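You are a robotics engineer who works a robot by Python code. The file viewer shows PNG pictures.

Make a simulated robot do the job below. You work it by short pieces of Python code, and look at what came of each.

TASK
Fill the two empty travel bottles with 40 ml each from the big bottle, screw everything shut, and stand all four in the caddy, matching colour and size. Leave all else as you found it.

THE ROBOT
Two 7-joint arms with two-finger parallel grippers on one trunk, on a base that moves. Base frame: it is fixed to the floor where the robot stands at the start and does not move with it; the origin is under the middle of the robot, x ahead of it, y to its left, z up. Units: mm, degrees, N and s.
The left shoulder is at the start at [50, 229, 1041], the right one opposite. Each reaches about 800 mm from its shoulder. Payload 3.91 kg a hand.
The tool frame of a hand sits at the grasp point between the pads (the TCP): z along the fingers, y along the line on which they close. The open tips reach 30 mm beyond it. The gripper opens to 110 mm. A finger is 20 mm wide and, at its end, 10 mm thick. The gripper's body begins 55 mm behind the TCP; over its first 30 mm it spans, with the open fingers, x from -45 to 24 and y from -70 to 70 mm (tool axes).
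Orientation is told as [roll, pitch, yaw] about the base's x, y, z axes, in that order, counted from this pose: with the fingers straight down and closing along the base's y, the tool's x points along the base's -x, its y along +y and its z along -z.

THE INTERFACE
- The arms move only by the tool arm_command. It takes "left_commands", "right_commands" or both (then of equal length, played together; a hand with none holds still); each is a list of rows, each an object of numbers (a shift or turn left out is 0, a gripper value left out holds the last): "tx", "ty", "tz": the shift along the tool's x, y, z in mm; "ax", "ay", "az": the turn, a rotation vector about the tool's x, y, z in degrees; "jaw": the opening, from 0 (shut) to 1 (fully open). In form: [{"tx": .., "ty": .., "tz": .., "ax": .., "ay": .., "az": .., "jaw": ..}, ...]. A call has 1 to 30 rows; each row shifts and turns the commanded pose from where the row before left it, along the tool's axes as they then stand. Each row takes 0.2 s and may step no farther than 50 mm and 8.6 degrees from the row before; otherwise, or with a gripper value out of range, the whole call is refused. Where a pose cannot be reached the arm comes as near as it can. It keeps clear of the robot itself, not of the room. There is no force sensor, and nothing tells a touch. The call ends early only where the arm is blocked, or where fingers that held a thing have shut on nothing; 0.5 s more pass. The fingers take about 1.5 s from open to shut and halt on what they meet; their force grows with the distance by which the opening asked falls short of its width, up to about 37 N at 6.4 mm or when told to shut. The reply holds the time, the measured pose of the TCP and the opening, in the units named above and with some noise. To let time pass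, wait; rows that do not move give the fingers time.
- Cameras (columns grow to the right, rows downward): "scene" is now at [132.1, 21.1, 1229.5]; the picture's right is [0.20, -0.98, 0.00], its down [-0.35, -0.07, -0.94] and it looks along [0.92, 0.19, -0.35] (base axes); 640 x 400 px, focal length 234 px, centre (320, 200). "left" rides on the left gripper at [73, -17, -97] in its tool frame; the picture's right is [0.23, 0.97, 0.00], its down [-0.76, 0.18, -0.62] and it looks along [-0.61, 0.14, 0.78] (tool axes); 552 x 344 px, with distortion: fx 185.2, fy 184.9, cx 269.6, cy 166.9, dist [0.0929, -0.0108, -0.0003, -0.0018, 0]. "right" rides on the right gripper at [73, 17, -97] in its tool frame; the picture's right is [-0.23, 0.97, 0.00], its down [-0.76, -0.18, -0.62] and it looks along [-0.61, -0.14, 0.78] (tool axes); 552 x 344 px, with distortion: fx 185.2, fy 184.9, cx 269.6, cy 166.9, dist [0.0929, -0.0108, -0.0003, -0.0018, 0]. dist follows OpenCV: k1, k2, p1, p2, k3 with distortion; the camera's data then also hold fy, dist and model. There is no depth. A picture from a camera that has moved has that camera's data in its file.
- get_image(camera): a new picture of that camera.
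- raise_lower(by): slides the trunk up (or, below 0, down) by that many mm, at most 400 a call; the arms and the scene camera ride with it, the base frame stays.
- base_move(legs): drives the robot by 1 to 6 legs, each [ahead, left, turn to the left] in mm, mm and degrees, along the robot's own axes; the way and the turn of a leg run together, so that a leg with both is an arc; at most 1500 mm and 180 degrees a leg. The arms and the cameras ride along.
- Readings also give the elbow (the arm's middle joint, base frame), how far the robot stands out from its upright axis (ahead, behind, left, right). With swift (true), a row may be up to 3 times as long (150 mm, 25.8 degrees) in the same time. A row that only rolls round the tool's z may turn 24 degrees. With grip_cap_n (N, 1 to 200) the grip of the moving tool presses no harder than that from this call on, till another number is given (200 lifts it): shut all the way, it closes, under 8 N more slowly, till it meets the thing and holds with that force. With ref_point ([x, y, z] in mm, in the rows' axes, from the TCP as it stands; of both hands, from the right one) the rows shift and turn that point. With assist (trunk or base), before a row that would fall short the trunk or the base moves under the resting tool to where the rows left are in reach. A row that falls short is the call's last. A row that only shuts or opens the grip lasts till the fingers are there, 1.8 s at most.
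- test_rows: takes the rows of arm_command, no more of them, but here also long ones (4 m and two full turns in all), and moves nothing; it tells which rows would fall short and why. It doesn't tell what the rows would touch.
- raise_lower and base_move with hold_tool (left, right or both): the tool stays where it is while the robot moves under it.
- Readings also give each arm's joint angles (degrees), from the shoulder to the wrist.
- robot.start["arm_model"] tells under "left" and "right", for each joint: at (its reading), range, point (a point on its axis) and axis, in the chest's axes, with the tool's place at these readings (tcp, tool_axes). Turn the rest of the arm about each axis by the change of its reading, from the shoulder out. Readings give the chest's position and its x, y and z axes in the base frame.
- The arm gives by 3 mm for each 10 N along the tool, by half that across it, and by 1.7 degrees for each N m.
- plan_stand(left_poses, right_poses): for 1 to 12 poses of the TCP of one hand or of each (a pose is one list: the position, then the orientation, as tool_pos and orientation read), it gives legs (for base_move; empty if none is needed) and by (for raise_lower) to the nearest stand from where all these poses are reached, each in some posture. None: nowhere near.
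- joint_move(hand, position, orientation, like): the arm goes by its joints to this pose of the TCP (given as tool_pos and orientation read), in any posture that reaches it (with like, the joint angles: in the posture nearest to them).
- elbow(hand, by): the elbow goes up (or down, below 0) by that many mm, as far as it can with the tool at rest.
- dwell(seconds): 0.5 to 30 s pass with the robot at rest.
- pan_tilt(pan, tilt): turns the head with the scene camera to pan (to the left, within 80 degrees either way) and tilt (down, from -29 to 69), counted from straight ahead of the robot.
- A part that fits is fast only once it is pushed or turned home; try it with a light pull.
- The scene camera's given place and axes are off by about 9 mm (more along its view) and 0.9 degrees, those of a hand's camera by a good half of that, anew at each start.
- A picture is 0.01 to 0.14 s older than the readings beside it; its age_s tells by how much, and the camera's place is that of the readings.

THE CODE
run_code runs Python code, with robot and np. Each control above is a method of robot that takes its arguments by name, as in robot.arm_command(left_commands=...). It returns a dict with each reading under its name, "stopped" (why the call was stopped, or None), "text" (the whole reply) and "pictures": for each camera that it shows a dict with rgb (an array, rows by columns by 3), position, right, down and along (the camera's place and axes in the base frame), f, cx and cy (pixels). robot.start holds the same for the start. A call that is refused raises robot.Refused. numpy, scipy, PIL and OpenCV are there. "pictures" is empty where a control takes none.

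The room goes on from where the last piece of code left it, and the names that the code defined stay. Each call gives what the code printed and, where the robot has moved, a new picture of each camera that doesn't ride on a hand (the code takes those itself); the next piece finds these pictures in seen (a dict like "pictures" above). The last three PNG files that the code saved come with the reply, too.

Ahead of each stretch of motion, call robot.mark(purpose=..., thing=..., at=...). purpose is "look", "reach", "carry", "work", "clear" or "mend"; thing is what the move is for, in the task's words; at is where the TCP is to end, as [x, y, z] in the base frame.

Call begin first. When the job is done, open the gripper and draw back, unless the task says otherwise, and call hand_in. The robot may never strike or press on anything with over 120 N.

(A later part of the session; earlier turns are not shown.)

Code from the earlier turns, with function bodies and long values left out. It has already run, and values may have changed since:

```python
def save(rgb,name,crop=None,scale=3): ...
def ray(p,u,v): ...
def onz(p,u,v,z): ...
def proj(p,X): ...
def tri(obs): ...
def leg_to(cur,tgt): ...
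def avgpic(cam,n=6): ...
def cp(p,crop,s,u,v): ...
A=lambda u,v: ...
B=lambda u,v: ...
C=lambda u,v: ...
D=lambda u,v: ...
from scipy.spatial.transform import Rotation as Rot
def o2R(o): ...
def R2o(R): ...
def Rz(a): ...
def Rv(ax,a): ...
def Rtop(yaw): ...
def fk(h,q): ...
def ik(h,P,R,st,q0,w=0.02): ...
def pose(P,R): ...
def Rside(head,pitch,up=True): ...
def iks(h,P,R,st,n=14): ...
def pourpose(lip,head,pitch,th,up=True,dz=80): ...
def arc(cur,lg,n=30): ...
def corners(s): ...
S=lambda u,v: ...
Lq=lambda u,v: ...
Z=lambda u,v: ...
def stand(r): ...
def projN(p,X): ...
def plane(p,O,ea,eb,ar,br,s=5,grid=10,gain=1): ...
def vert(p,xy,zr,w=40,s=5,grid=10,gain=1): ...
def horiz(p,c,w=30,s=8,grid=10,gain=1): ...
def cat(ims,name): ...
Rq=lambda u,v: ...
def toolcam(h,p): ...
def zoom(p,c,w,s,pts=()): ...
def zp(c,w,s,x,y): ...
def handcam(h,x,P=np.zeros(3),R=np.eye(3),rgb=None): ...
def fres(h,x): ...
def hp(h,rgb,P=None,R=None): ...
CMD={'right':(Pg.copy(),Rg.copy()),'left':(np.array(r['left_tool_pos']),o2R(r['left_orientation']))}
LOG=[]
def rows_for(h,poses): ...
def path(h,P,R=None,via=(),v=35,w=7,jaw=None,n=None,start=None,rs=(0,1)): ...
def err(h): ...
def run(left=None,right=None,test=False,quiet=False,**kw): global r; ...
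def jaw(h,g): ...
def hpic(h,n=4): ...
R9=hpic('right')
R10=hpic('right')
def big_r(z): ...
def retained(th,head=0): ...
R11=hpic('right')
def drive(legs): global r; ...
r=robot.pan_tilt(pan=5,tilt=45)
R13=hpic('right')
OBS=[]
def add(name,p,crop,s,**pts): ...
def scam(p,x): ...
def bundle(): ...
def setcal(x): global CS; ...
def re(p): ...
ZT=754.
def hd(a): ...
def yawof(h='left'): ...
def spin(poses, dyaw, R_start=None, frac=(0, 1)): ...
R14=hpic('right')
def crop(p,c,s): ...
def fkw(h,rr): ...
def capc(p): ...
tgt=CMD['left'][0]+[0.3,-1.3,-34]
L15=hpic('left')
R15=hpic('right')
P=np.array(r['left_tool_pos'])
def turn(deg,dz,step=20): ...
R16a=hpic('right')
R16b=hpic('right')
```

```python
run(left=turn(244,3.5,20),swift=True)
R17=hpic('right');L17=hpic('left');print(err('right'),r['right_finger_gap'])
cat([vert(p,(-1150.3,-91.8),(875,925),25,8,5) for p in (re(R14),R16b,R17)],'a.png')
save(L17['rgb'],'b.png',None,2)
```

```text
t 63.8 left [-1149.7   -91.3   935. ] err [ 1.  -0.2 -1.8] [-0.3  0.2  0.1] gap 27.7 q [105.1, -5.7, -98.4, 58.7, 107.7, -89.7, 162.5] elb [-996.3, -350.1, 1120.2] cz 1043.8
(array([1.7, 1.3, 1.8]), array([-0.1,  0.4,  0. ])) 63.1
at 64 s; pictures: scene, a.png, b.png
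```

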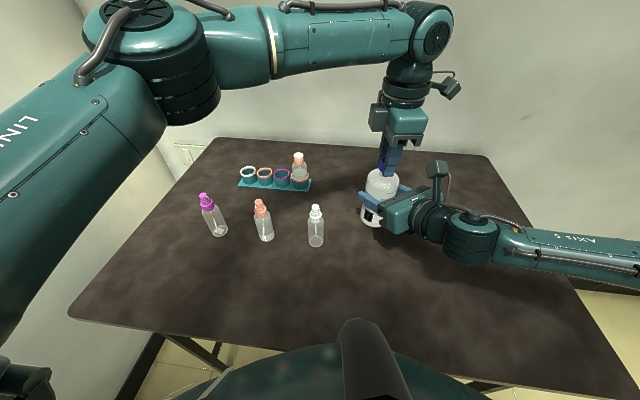

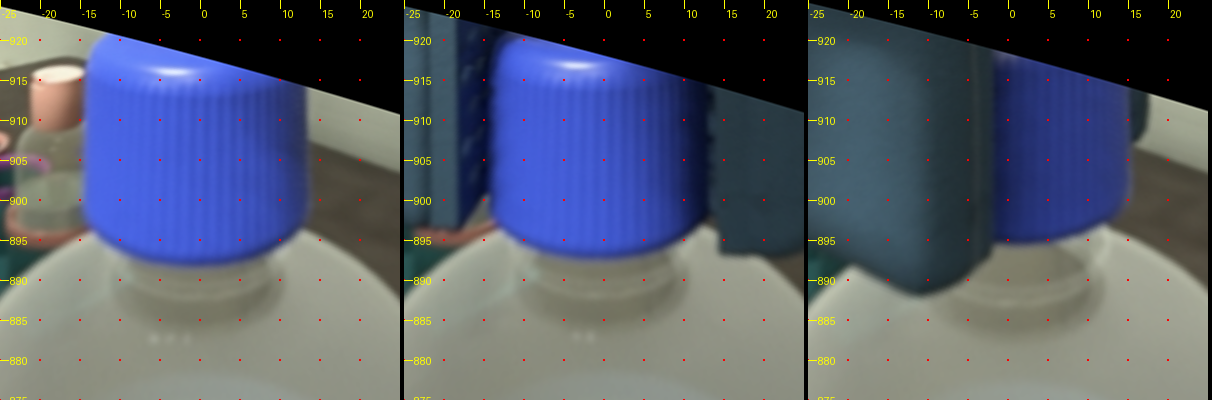

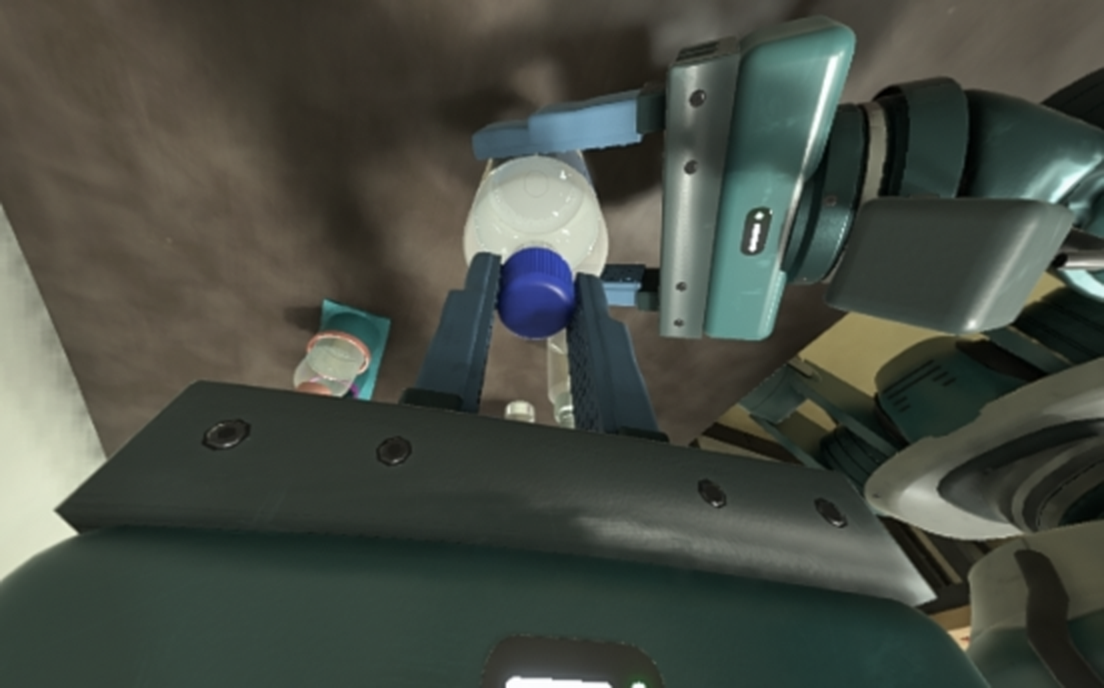

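```python
def regrip(deg,dz,g):
    t=turn(deg,dz,23.5)
    run(left=jaw('left',g)+t+[(t[-1][0],t[-1][1],0)],swift=True)
regrip(-320,-1.3,38)
run(left=turn(160,2.6,20),swift=True)
R18=hpic('right');print(err('right'),r['right_finger_gap'])
cat([crop(R17,(140,0,340,210),3),crop(R18,(140,0,340,210),3)],'a.png')
```

```text
t 67.7 left [-1149.7   -91.3   933.7] err [ 0.  -1.1 -0.6] [-0.1 -0.2 -0.2] gap 27.1 q [97.8, -5.4, -85.9, 58.7, 95.0, -97.0, -156.4] elb [-1000.7, -350.2, 1086.7] cz 1044.0
t 69.8 left [-1149.7   -91.3   936.3] err [-0.9  0.5 -0.8] [ 0.3  0.1 -0. ] gap 27.1 q [100.3, -5.3, -89.9, 58.5, 99.2, -94.3, 3.5] elb [-997.8, -352.1, 1099.9] cz 1044.5
(array([ 2.1, -1.5,  2.1]), array([0.3, 0.2, 0.5])) 63.1
at 70 s; pictures: scene, a.png
```

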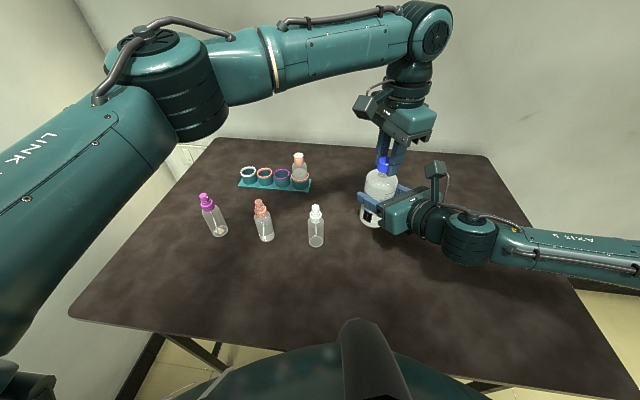

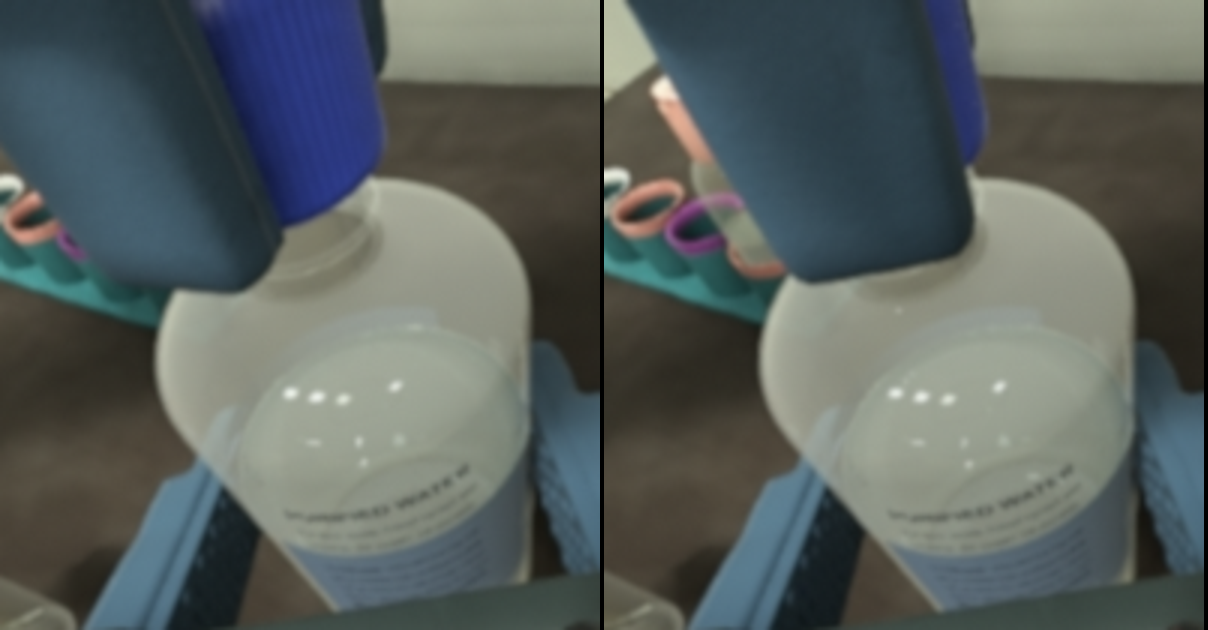

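```python
run(left=turn(100,1.6,20),swift=True)
R19=hpic('right');print(err('right'),r['right_finger_gap'])
def fix(p,P,R): return hp(p['h'],p['rgb'],P,R)
cat([vert(fix(p,R14['P'],R14['R']),(-1150.3,-91.8),(875,925),25,8,5) for p in (R14,R17,R19)],'a.png')
```

```text
t 71.3 left [-1149.7   -91.3   937.9] err [-0.6 -2.5  0.3] [0.3 0.5 0.3] gap 27.1 q [102.7, -4.8, -93.2, 59.5, 102.6, -92.4, 103.7] elb [-998.1, -355.2, 1109.3] cz 1043.8
(array([ 3. , -1. ,  0.5]), array([0. , 0.4, 0.3])) 63.1
at 71 s; pictures: scene, a.png
```

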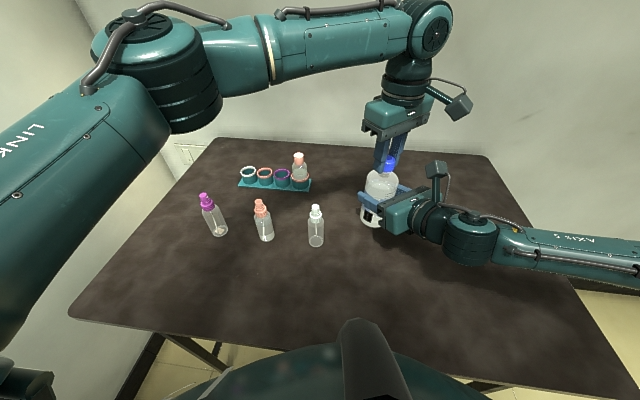

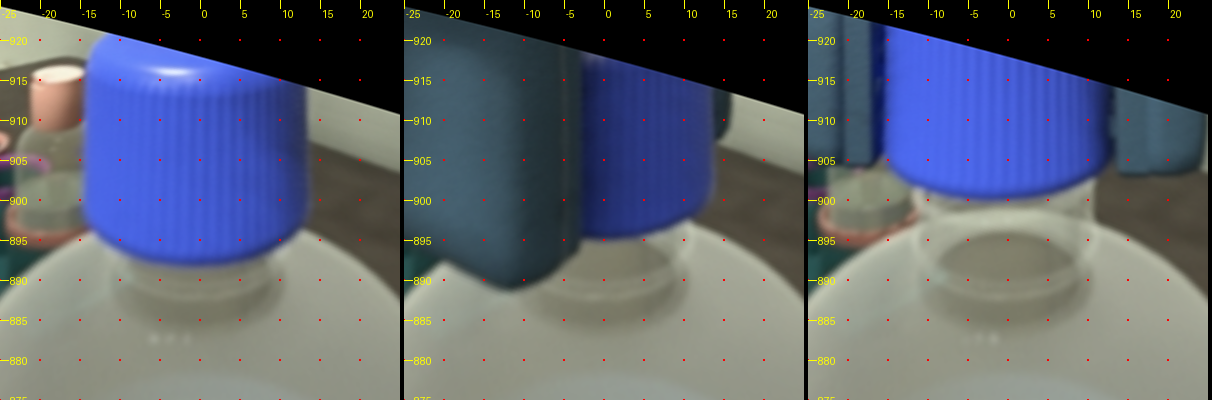

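```python
CAP_OFF=CMD['left'];BIG_HOLD=CMD['right']
CAPXY=np.array([-965,-325,0.])
robot.mark(purpose="carry",thing="big bottle's cap",at=[-965,-325,787])
p1=path('left',CMD['left'][0]+[0,0,28],n=3)
run(left=p1)
R20=hpic('right');L20=hpic('left')
cat([vert(fix(R20,R14['P'],R14['R']),(-1150.3,-91.8),(875,925),25,10,5),crop(L20,(200,60,340,200),4)],'a.png')
p2=path('left',CAPXY+[0,0,797],Rtop(190),via=[[-1130,-110,1000],[-950,-260,1000],CAPXY+[0,0,930]],v=40)
print(run(left=p2,test=True))
```

```text
t 72.2 left [-1149.7   -91.3   965.9] err [1.3 0.4 1. ] [ 0.2  0.3 -0. ] gap 27.1 q [105.8, -6.0, -92.6, 56.7, 105.4, -94.8, 102.1] elb [-993.1, -347.8, 1125.4] cz 1044.0
every row is in reach
at 72 s; pictures: scene, a.png
```

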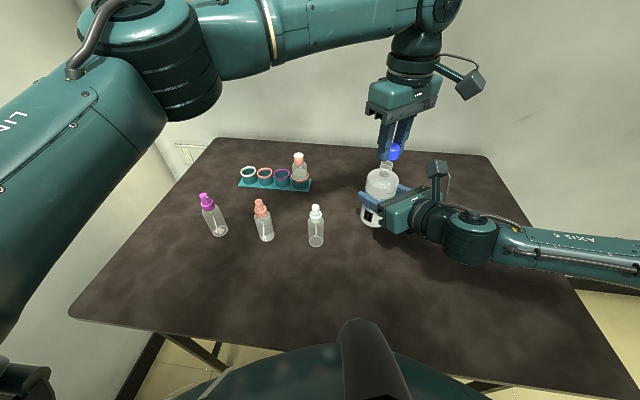

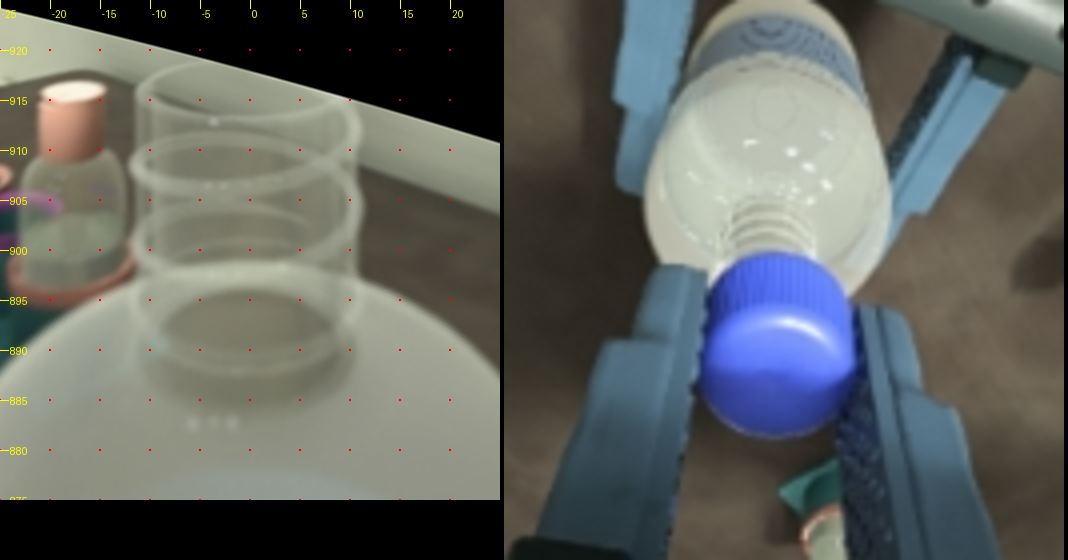

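```python
W=np.array([-1070.2,-220.8,ZT]);HW=230;RW=Rside(HW,12)
p2+=path('left',CAPXY+[0,0,786],start=p2[-1][:2],n=3)
P,R=CMD['right']
pr=[(P,R,92)]*3
back=P-72*hd(213)+[0,0,8]
pr+=path('right',back,n=4)
pre=W-72*hd(HW)+[0,0,52]
pr+=path('right',pre,RW,via=[back-20*hd(213)+50*hd(303)],start=pr[-1][:2],n=8,jaw=60)
print(len(p2),len(pr),run(left=p2,right=pr,test=True))
run(left=p2,right=pr)
R21=hpic('right');L21=hpic('left');P21=avgpic('scene')
save(R21['rgb'],'a.png',None,2);save(L21['rgb'],'b.png',None,2)
cat([vert(R21,W[:2],(730,885),25,6.5,10),vert(re(R14),W[:2],(730,885),25,6.5,10),vert(L21,W[:2],(730,885),25,6.5,10),vert(re(P21),W[:2],(730,885),25,6.5,10)],'c.png')
```

```text
18 15 every row is in reach
t 75.9 left [-965. -325.  786.] err [-0.1  1.6  1.2] [-0.2 -0.2 -0. ] gap 27.1 q [88.7, 47.7, -103.4, 131.8, 79.8, -80.2, 94.7] elb [-920.5, -615.8, 1033.6] cz 1043.8
t 75.9 right [-1023.9  -165.6   806. ] err [-0.6 -0.1  1.8] [-0.3 -0.2 -0.1] gap 59.9 q [52.5, 46.7, -96.9, 129.9, -33.2, -38.0, -91.6] elb [-882.7, 270.5, 897.9] cz 1043.8
at 76 s; pictures: scene, a.png, b.png, c.png
```

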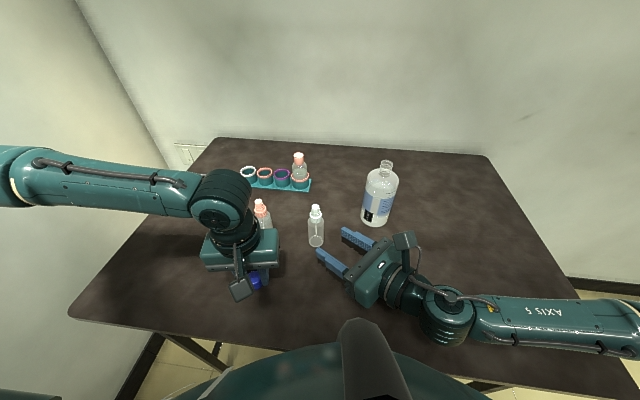

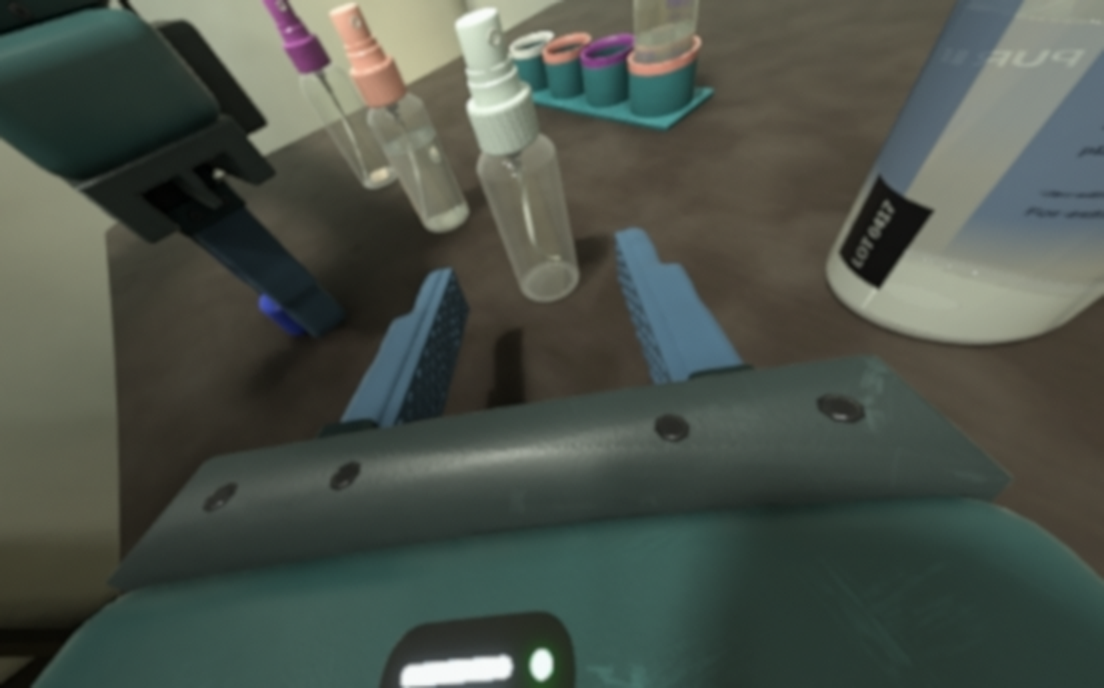

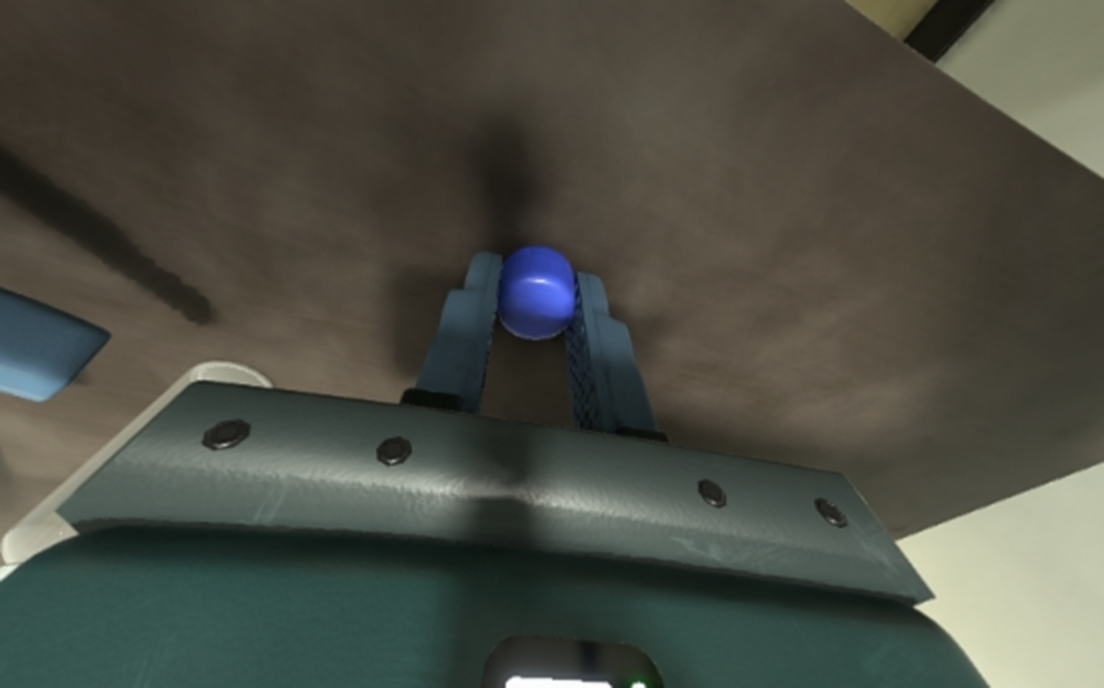

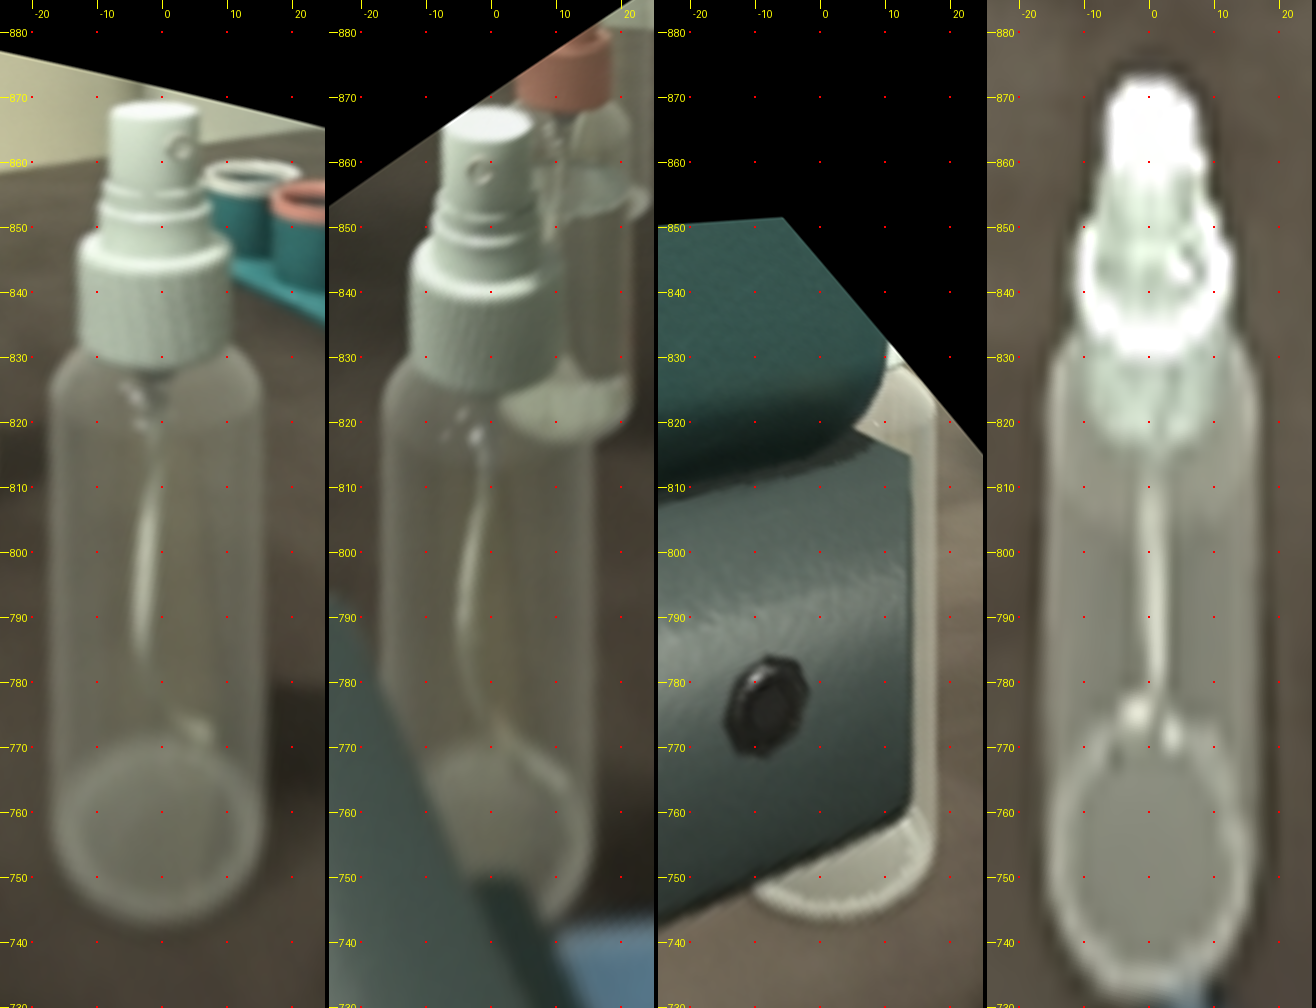

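```python
CAP_REST=CMD['left']
robot.mark(purpose="reach",thing="white travel bottle",at=list(W+[0,0,108]))
run(left=jaw('left',44))
GW=W-10*hd(HW)+[0,0,42]+0.3*hd(HW+90)
pl=path('left',W+[0,0,152],via=[CAPXY+[0,0,940],W+[30,-30,200]],n=20)
pl=spin(pl,-244,frac=(0.25,1))
pr=[(CMD['right'][0],CMD['right'][1],None)]*5+path('right',GW,n=6,jaw=50)
print(run(left=pl,right=pr,test=True))
run(left=pl,right=pr,swift=True)
R22=hpic('right');L22=hpic('left')
save(R22['rgb'],'a.png',None,2);save(L22['rgb'],'b.png',None,2)
P=np.array(r['right_tool_pos'])+10*hd(HW);print(P)
cat([vert(R22,P[:2],(730,885),25,6.5,10),horiz(L22,[*r['left_tool_pos'][:2],866],25,10,5)],'c.png')
```

```text
t 76.7 left [-965. -325.  786.] err [0.  1.2 1.2] [-0.1 -0.  -0.4] gap 43.6 q [88.8, 47.9, -103.4, 131.9, 79.7, -80.1, 94.2] elb [-920.5, -615.8, 1033.6] cz 1043.8
every row is in reach
t 81.3 left [-1070.2  -220.8   906. ] err [-1.8 -1.  -0.8] [-0.1 -0.3 -0.4] gap 44.1 q [93.1, 23.9, -84.1, 101.4, 94.5, -96.6, -156.8] elb [-987.5, -504.7, 1061.5] cz 1043.8
t 81.3 right [-1063.5  -213.3   796. ] err [ 0.  -0.3 -0.5] [-0.2 -0.2 -0.1] gap 50.2 q [55.9, 35.6, -96.9, 118.7, -29.5, -37.8, -90.7] elb [-918.2, 221.2, 891.9] cz 1043.8
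[-1069.9  -221.3   795.5]
at 81 s; pictures: scene, a.png, b.png, c.png
```

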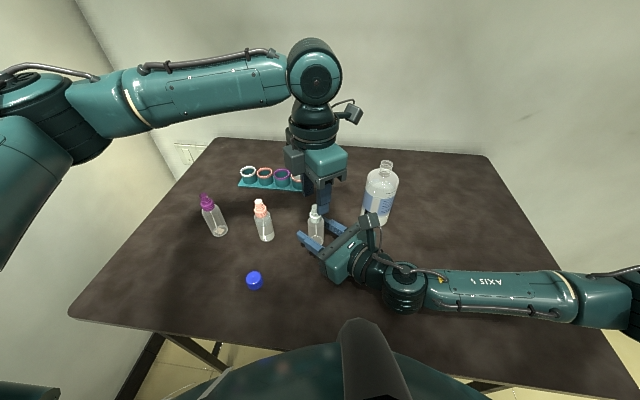

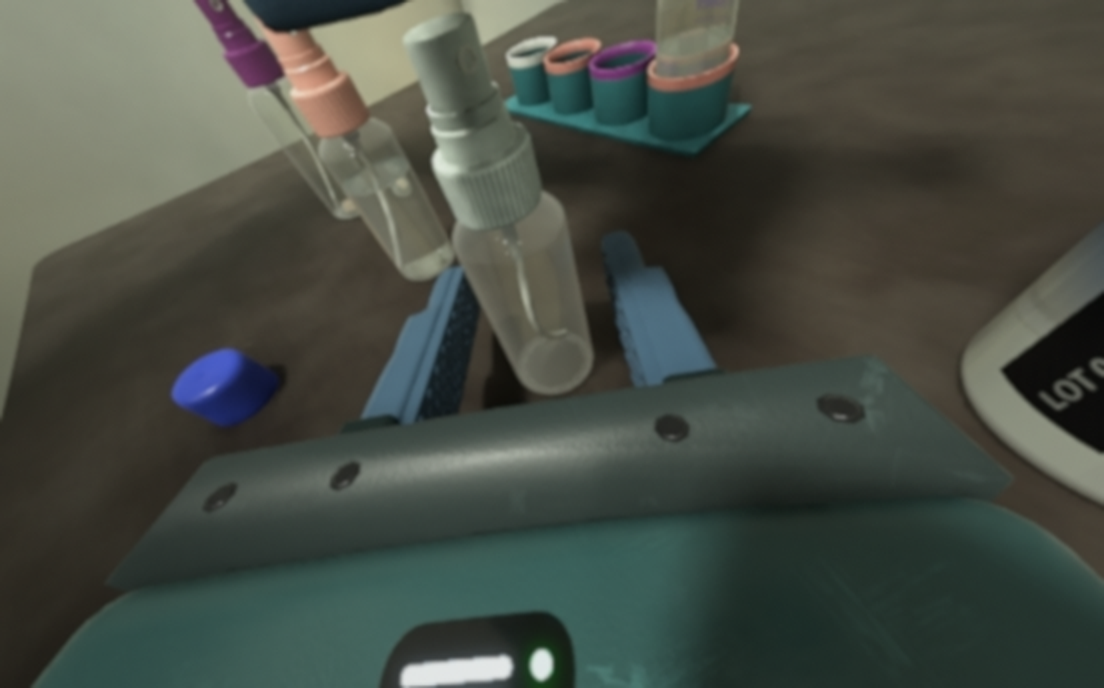

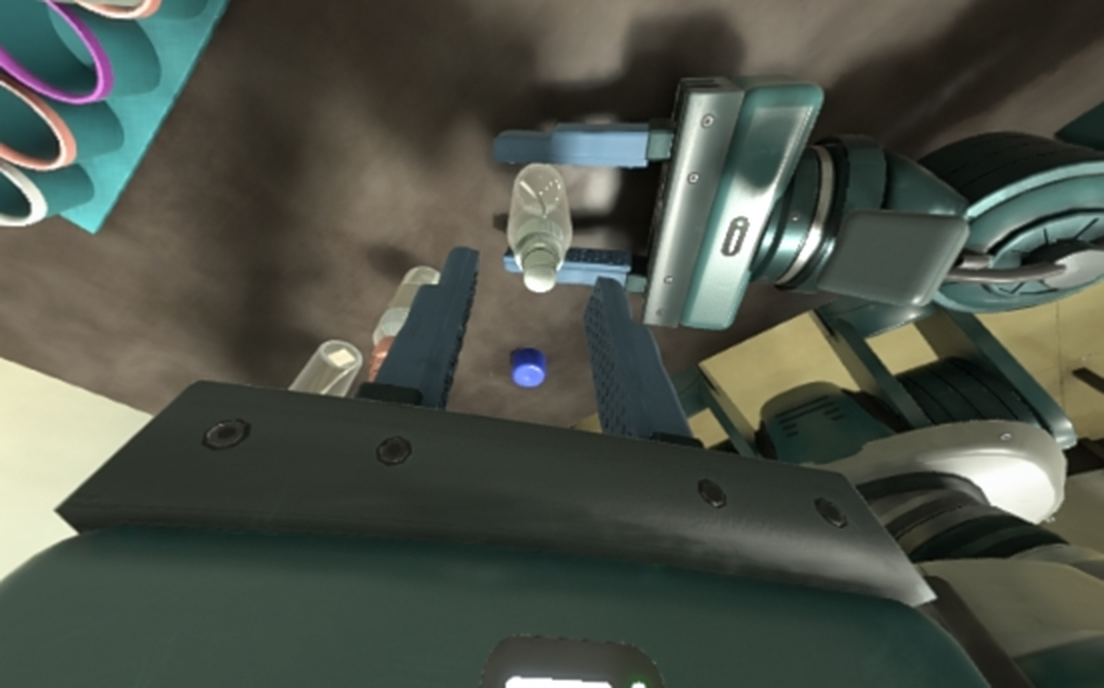

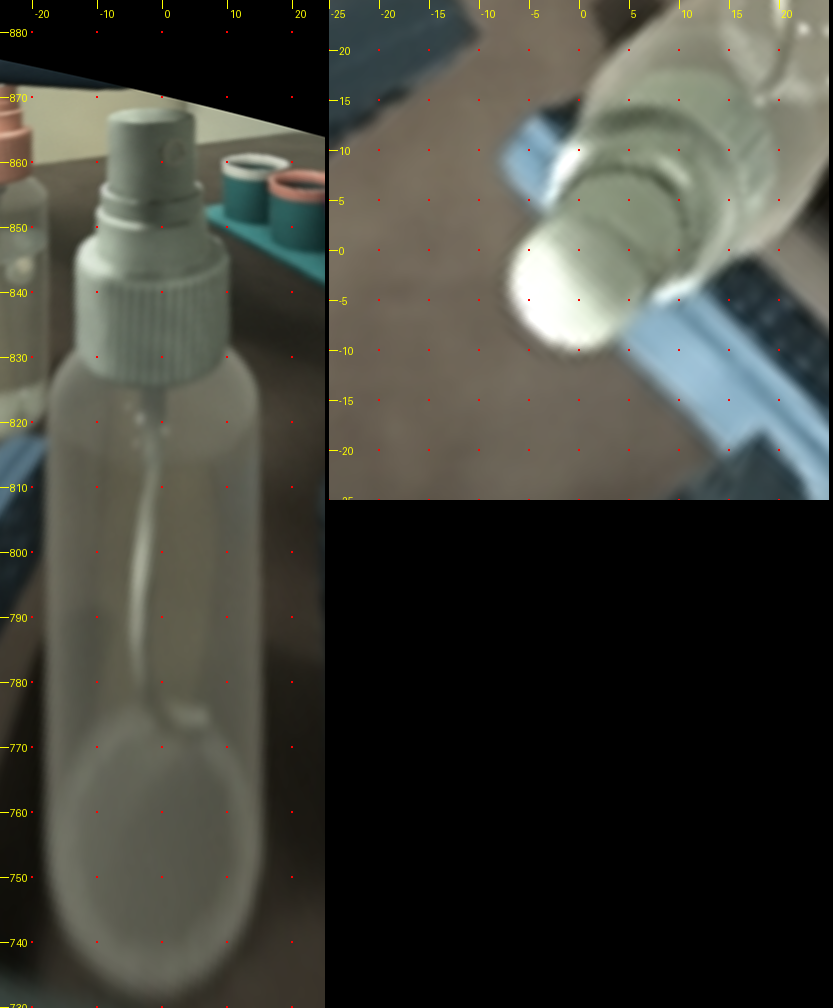

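```python
run(right=jaw('right',0))
R23=hpic('right');L23=hpic('left')
P=np.array(r['right_tool_pos'])+10*hd(HW);print(P,r['left_tool_pos'])
cat([vert(R23,P[:2],(730,885),25,6.5,10),horiz(L23,[*r['left_tool_pos'][:2],866.5],25,10,5)],'c.png')
crop(R23,(70,0,390,220),4).save('a.png');crop(L23,(0,40,330,220),4).save('b.png')
```

```text
t 82.1 right [-1063.5  -213.3   796. ] err [-0.1 -0.2 -0.6] [-0.2 -0.2 -0.1] gap 31.5 q [55.9, 35.6, -96.9, 118.7, -29.5, -37.8, -90.7] elb [-918.2, 221.2, 891.9] cz 1043.8
[-1070.   -221.2   795.4] [-1072.0, -221.9, 905.3]
at 82 s; pictures: scene, c.png, a.png, b.png
```

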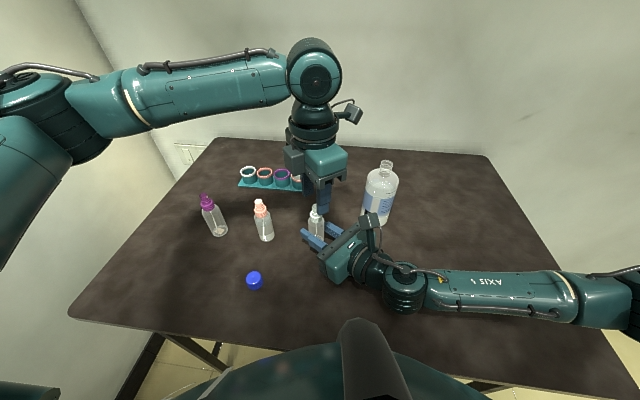

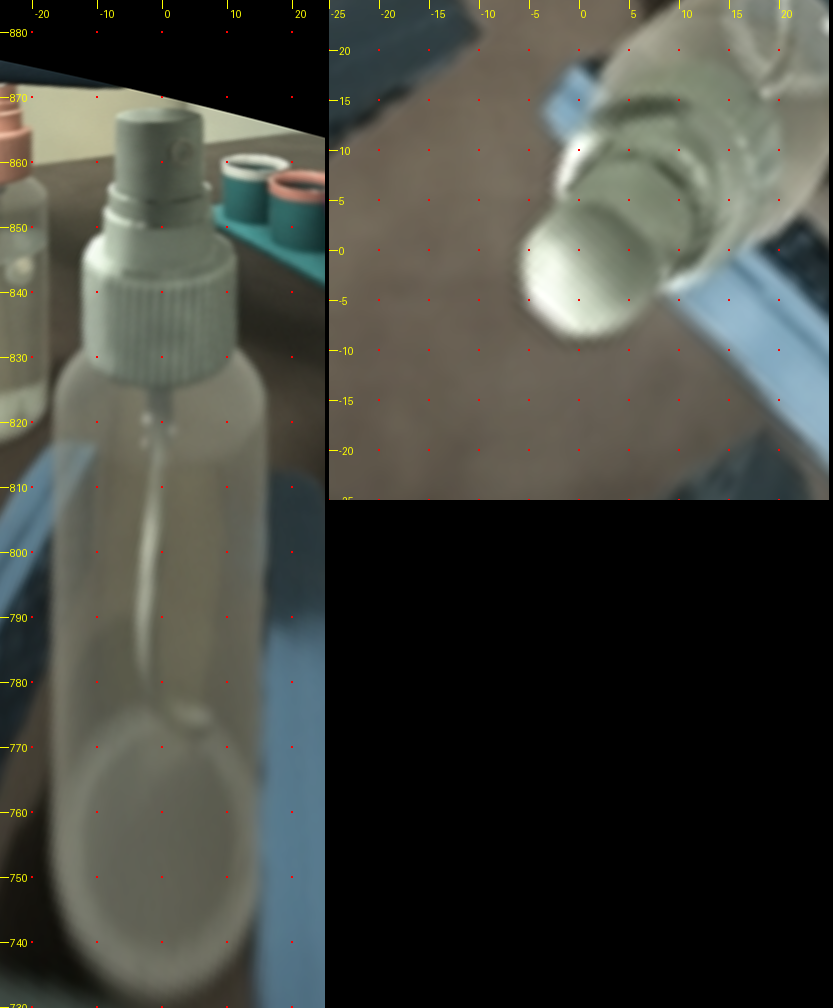

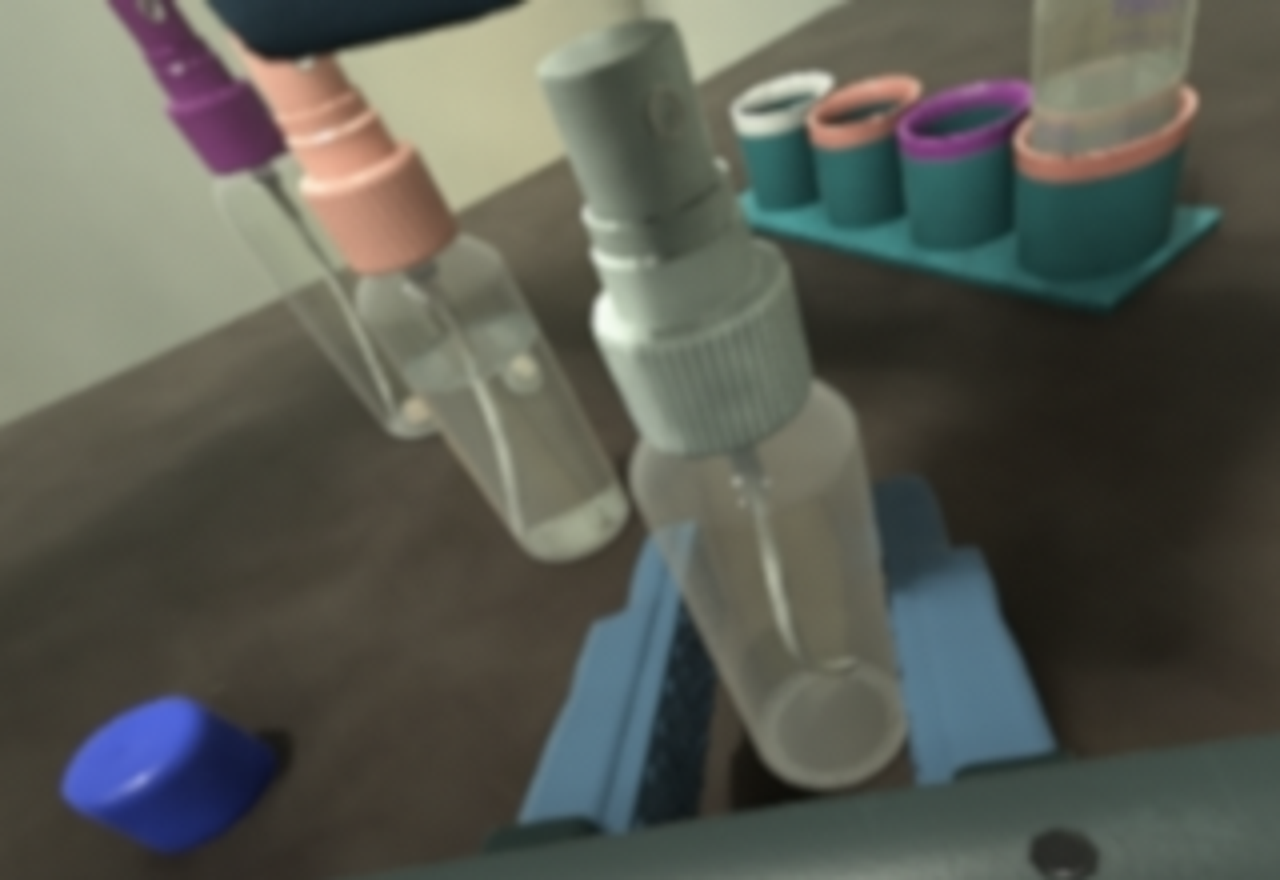

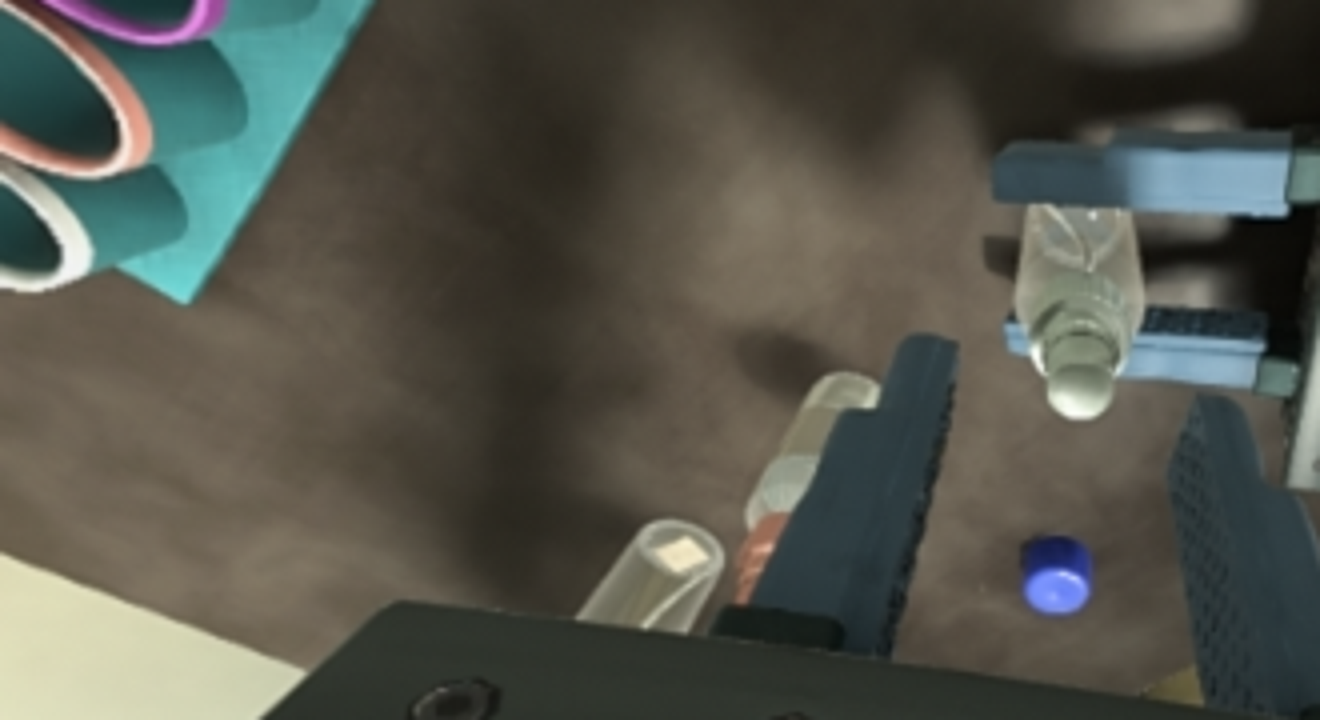

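```python
W=np.array([-1070.1,-221.1,ZT])
def goto(h,T,**k): return path(h,np.array(T)-err(h)[0],**k)
run(left=goto('left',W+[0,0,108],n=4,jaw=36))
print(r['left_tool_pos'])
R24=hpic('right');L24=hpic('left')
cat([vert(R24,W[:2],(800,885),35,8,5),horiz(L24,[*r['left_tool_pos'][:2],866.5],25,10,5)],'c.png')
```

```text
t 83.4 left [-1068.3  -220.    862.7] err [-0.4  0.4 -0.5] [-0.1 -0.2 -0.3] gap 35.7 q [88.7, 24.2, -86.8, 102.6, 89.6, -93.0, -156.2] elb [-990.9, -512.3, 1037.5] cz 1043.8
[-1068.7, -219.6, 862.2]
at 83 s; pictures: scene, c.png
```

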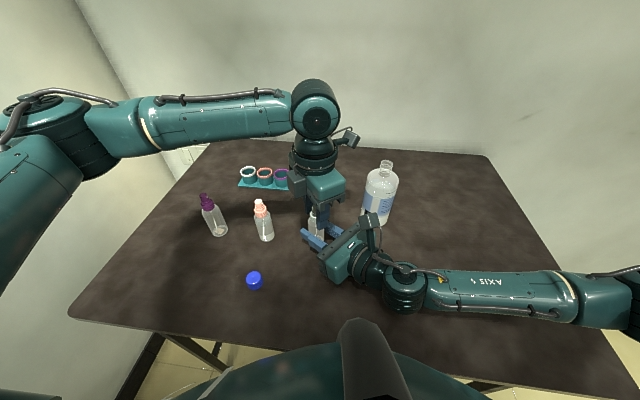

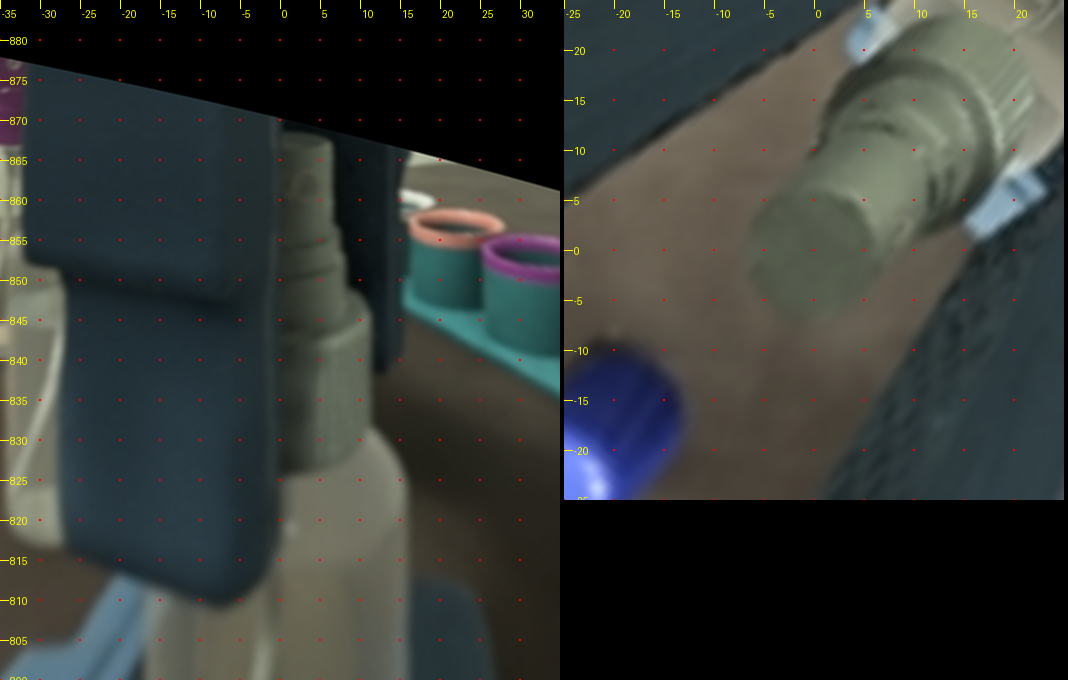

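```python
robot.mark(purpose="work",thing="white travel bottle's cap",at=list(W+[0,0,114]))
WL0=CMD['left'];WR0=CMD['right']
run(left=jaw('left',0))
L25a=hpic('left')
run(left=turn(280,2.9,20),swift=True)
R25=hpic('right');L25=hpic('left');print(err('right'),r['right_finger_gap'])
cat([vert(fix(p,R23['P'],R23['R']),W[:2],(730,885),22,6.5,5) for p in (R23,R25)]+[horiz(L25,[*r['left_tool_pos'][:2],r['left_tool_pos'][2]+4.3],25,10,5)],'a.png')
```

```text
t 84.1 left [-1068.3  -220.    862.7] err [-0.4  0.4 -0.6] [-0.1 -0.2 -0.3] gap 22.3 q [88.7, 24.2, -86.8, 102.6, 89.6, -93.0, -156.2] elb [-990.9, -512.3, 1037.5] cz 1043.8
t 87.5 left [-1068.3  -220.    865.6] err [-0.9  0.4 -0.6] [-0.3  0.1 -0.1] gap 22.3 q [89.3, 24.1, -86.9, 102.7, 89.7, -93.1, 124.2] elb [-988.8, -509.7, 1038.6] cz 1043.8
(array([0.2, 0.1, 0. ]), array([-0.3,  0.1, -0. ])) 31.5
at 87 s; pictures: scene, a.png
```

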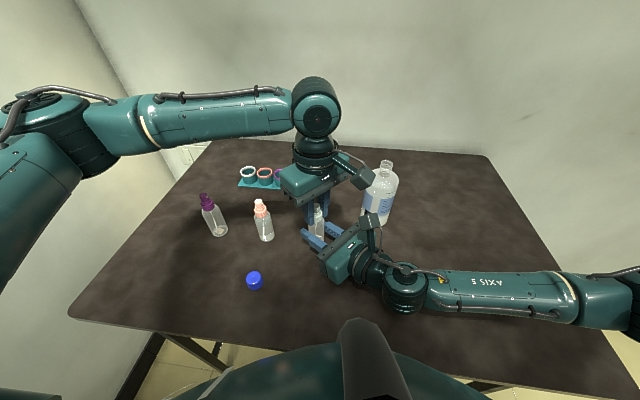

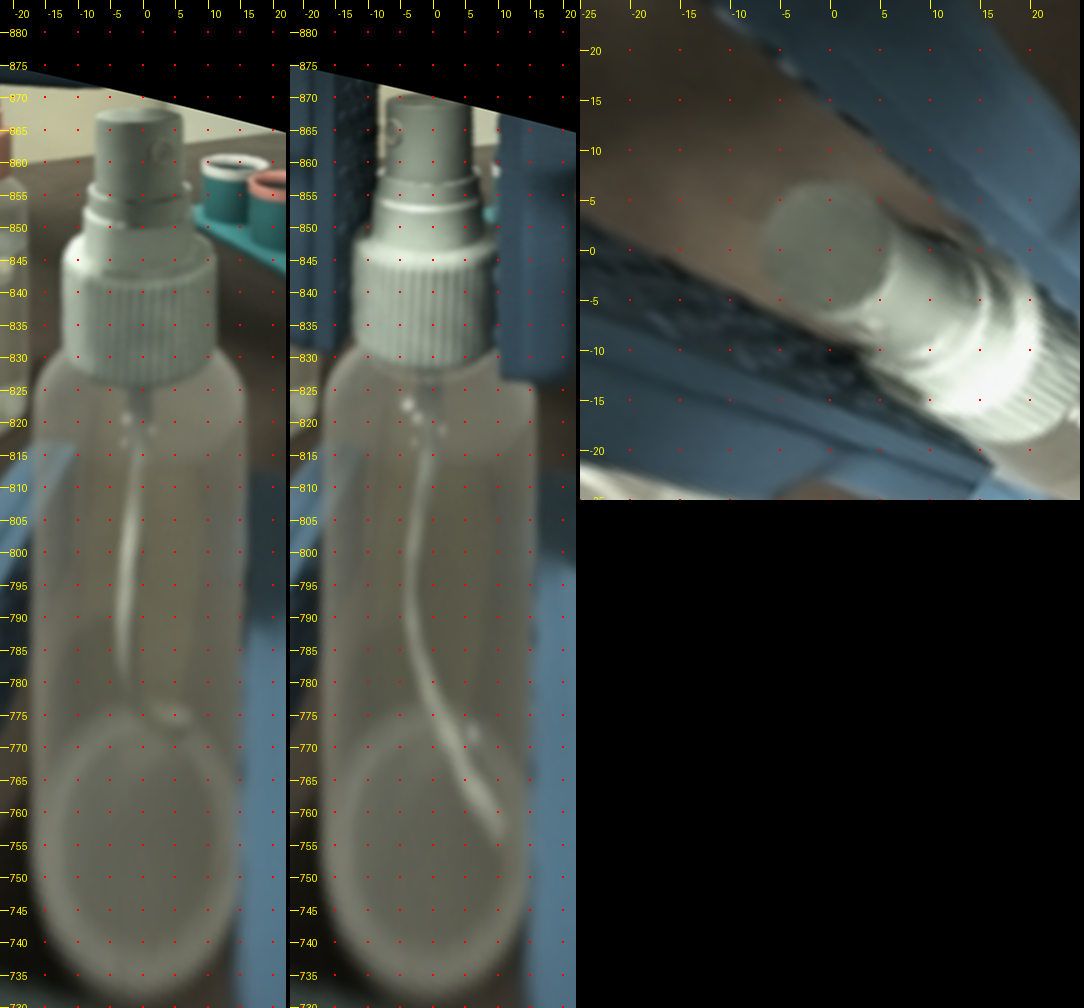

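```python
regrip(-280,-0.5,33)
run(left=turn(285,4.2,20),swift=True)
R26=hpic('right');L26=hpic('left');print(err('right'),r['right_finger_gap'])
cat([vert(fix(p,R23['P'],R23['R']),W[:2],(730,885),22,6.5,5) for p in (R23,R25,R26)]+[vert(re(avgpic('scene')),W[:2],(730,885),22,6.5,5)],'a.png')
```

```text
t 90.9 left [-1068.3  -220.    865.1] err [-0.9 -0.7 -0.6] [-0.2 -0.1 -0.2] gap 22.4 q [89.0, 24.3, -86.5, 102.9, 89.7, -93.4, -156.0] elb [-989.0, -511.7, 1039.9] cz 1044.1
t 94.4 left [-1068.3  -220.    869.3] err [-0.9  0.4  0.1] [-0.3  0.3  0.1] gap 22.4 q [88.9, 24.1, -85.7, 102.9, 89.7, -94.1, 129.4] elb [-988.7, -507.2, 1039.5] cz 1043.0
(array([ 0.2, -0.4, -0.6]), array([-0.1,  0. , -0.1])) 31.5
at 94 s; pictures: scene, a.png
```

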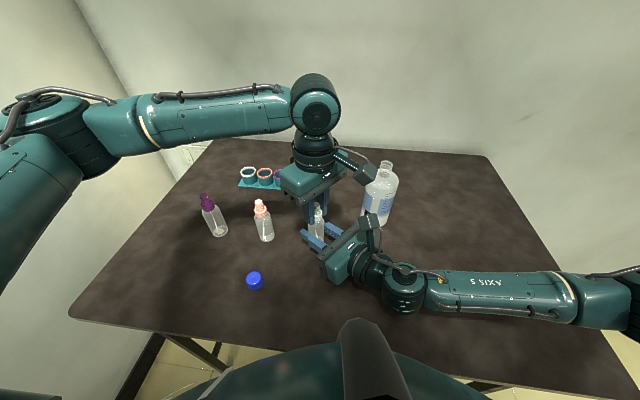

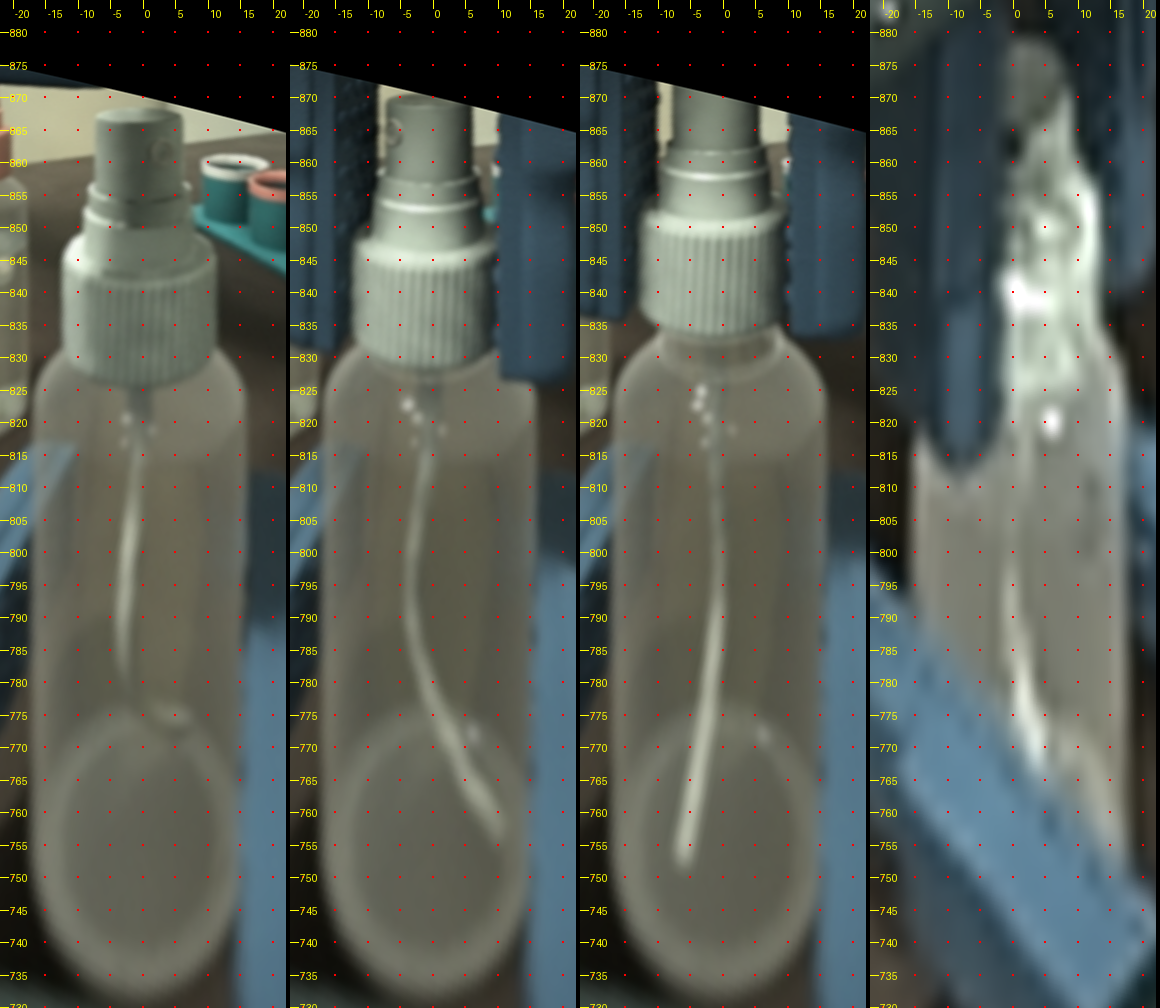

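```python
W_OFF=CMD['left']
run(left=path('left',CMD['left'][0]+[0,0,58],n=6))
R27=hpic('right');L27=hpic('left');P27=avgpic('scene')
def cpic(h,n=4): return hp(h,avgpic(h,n)['rgb'],CMD[h][0]+OFF[h][0],Rot.from_rotvec(np.radians(OFF[h][1])).as_matrix()@CMD[h][1])
OFF={'left':(np.array([-1.0,-0.5,-0.2]),np.array([-0.1,0,-0.2])),'right':(np.array([0,-0.25,-0.3]),np.array([-0.2,-0.1,-0.1]))}
cat([vert(cpic('right'),W[:2],(790,930),25,7,5,1.5),vert(cpic('left'),W[:2],(790,930),25,7,5,1.5),vert(re(P27),W[:2],(790,930),25,7,5)],'a.png')
```

```text
t 96.0 left [-1068.3  -220.    927.3] err [-0.2 -0.3  0.3] [-0.3  0.1  0. ] gap 22.4 q [95.0, 23.6, -82.5, 101.4, 96.4, -98.6, 129.2] elb [-990.2, -506.4, 1070.2] cz 1043.2
at 96 s; pictures: scene, a.png
```

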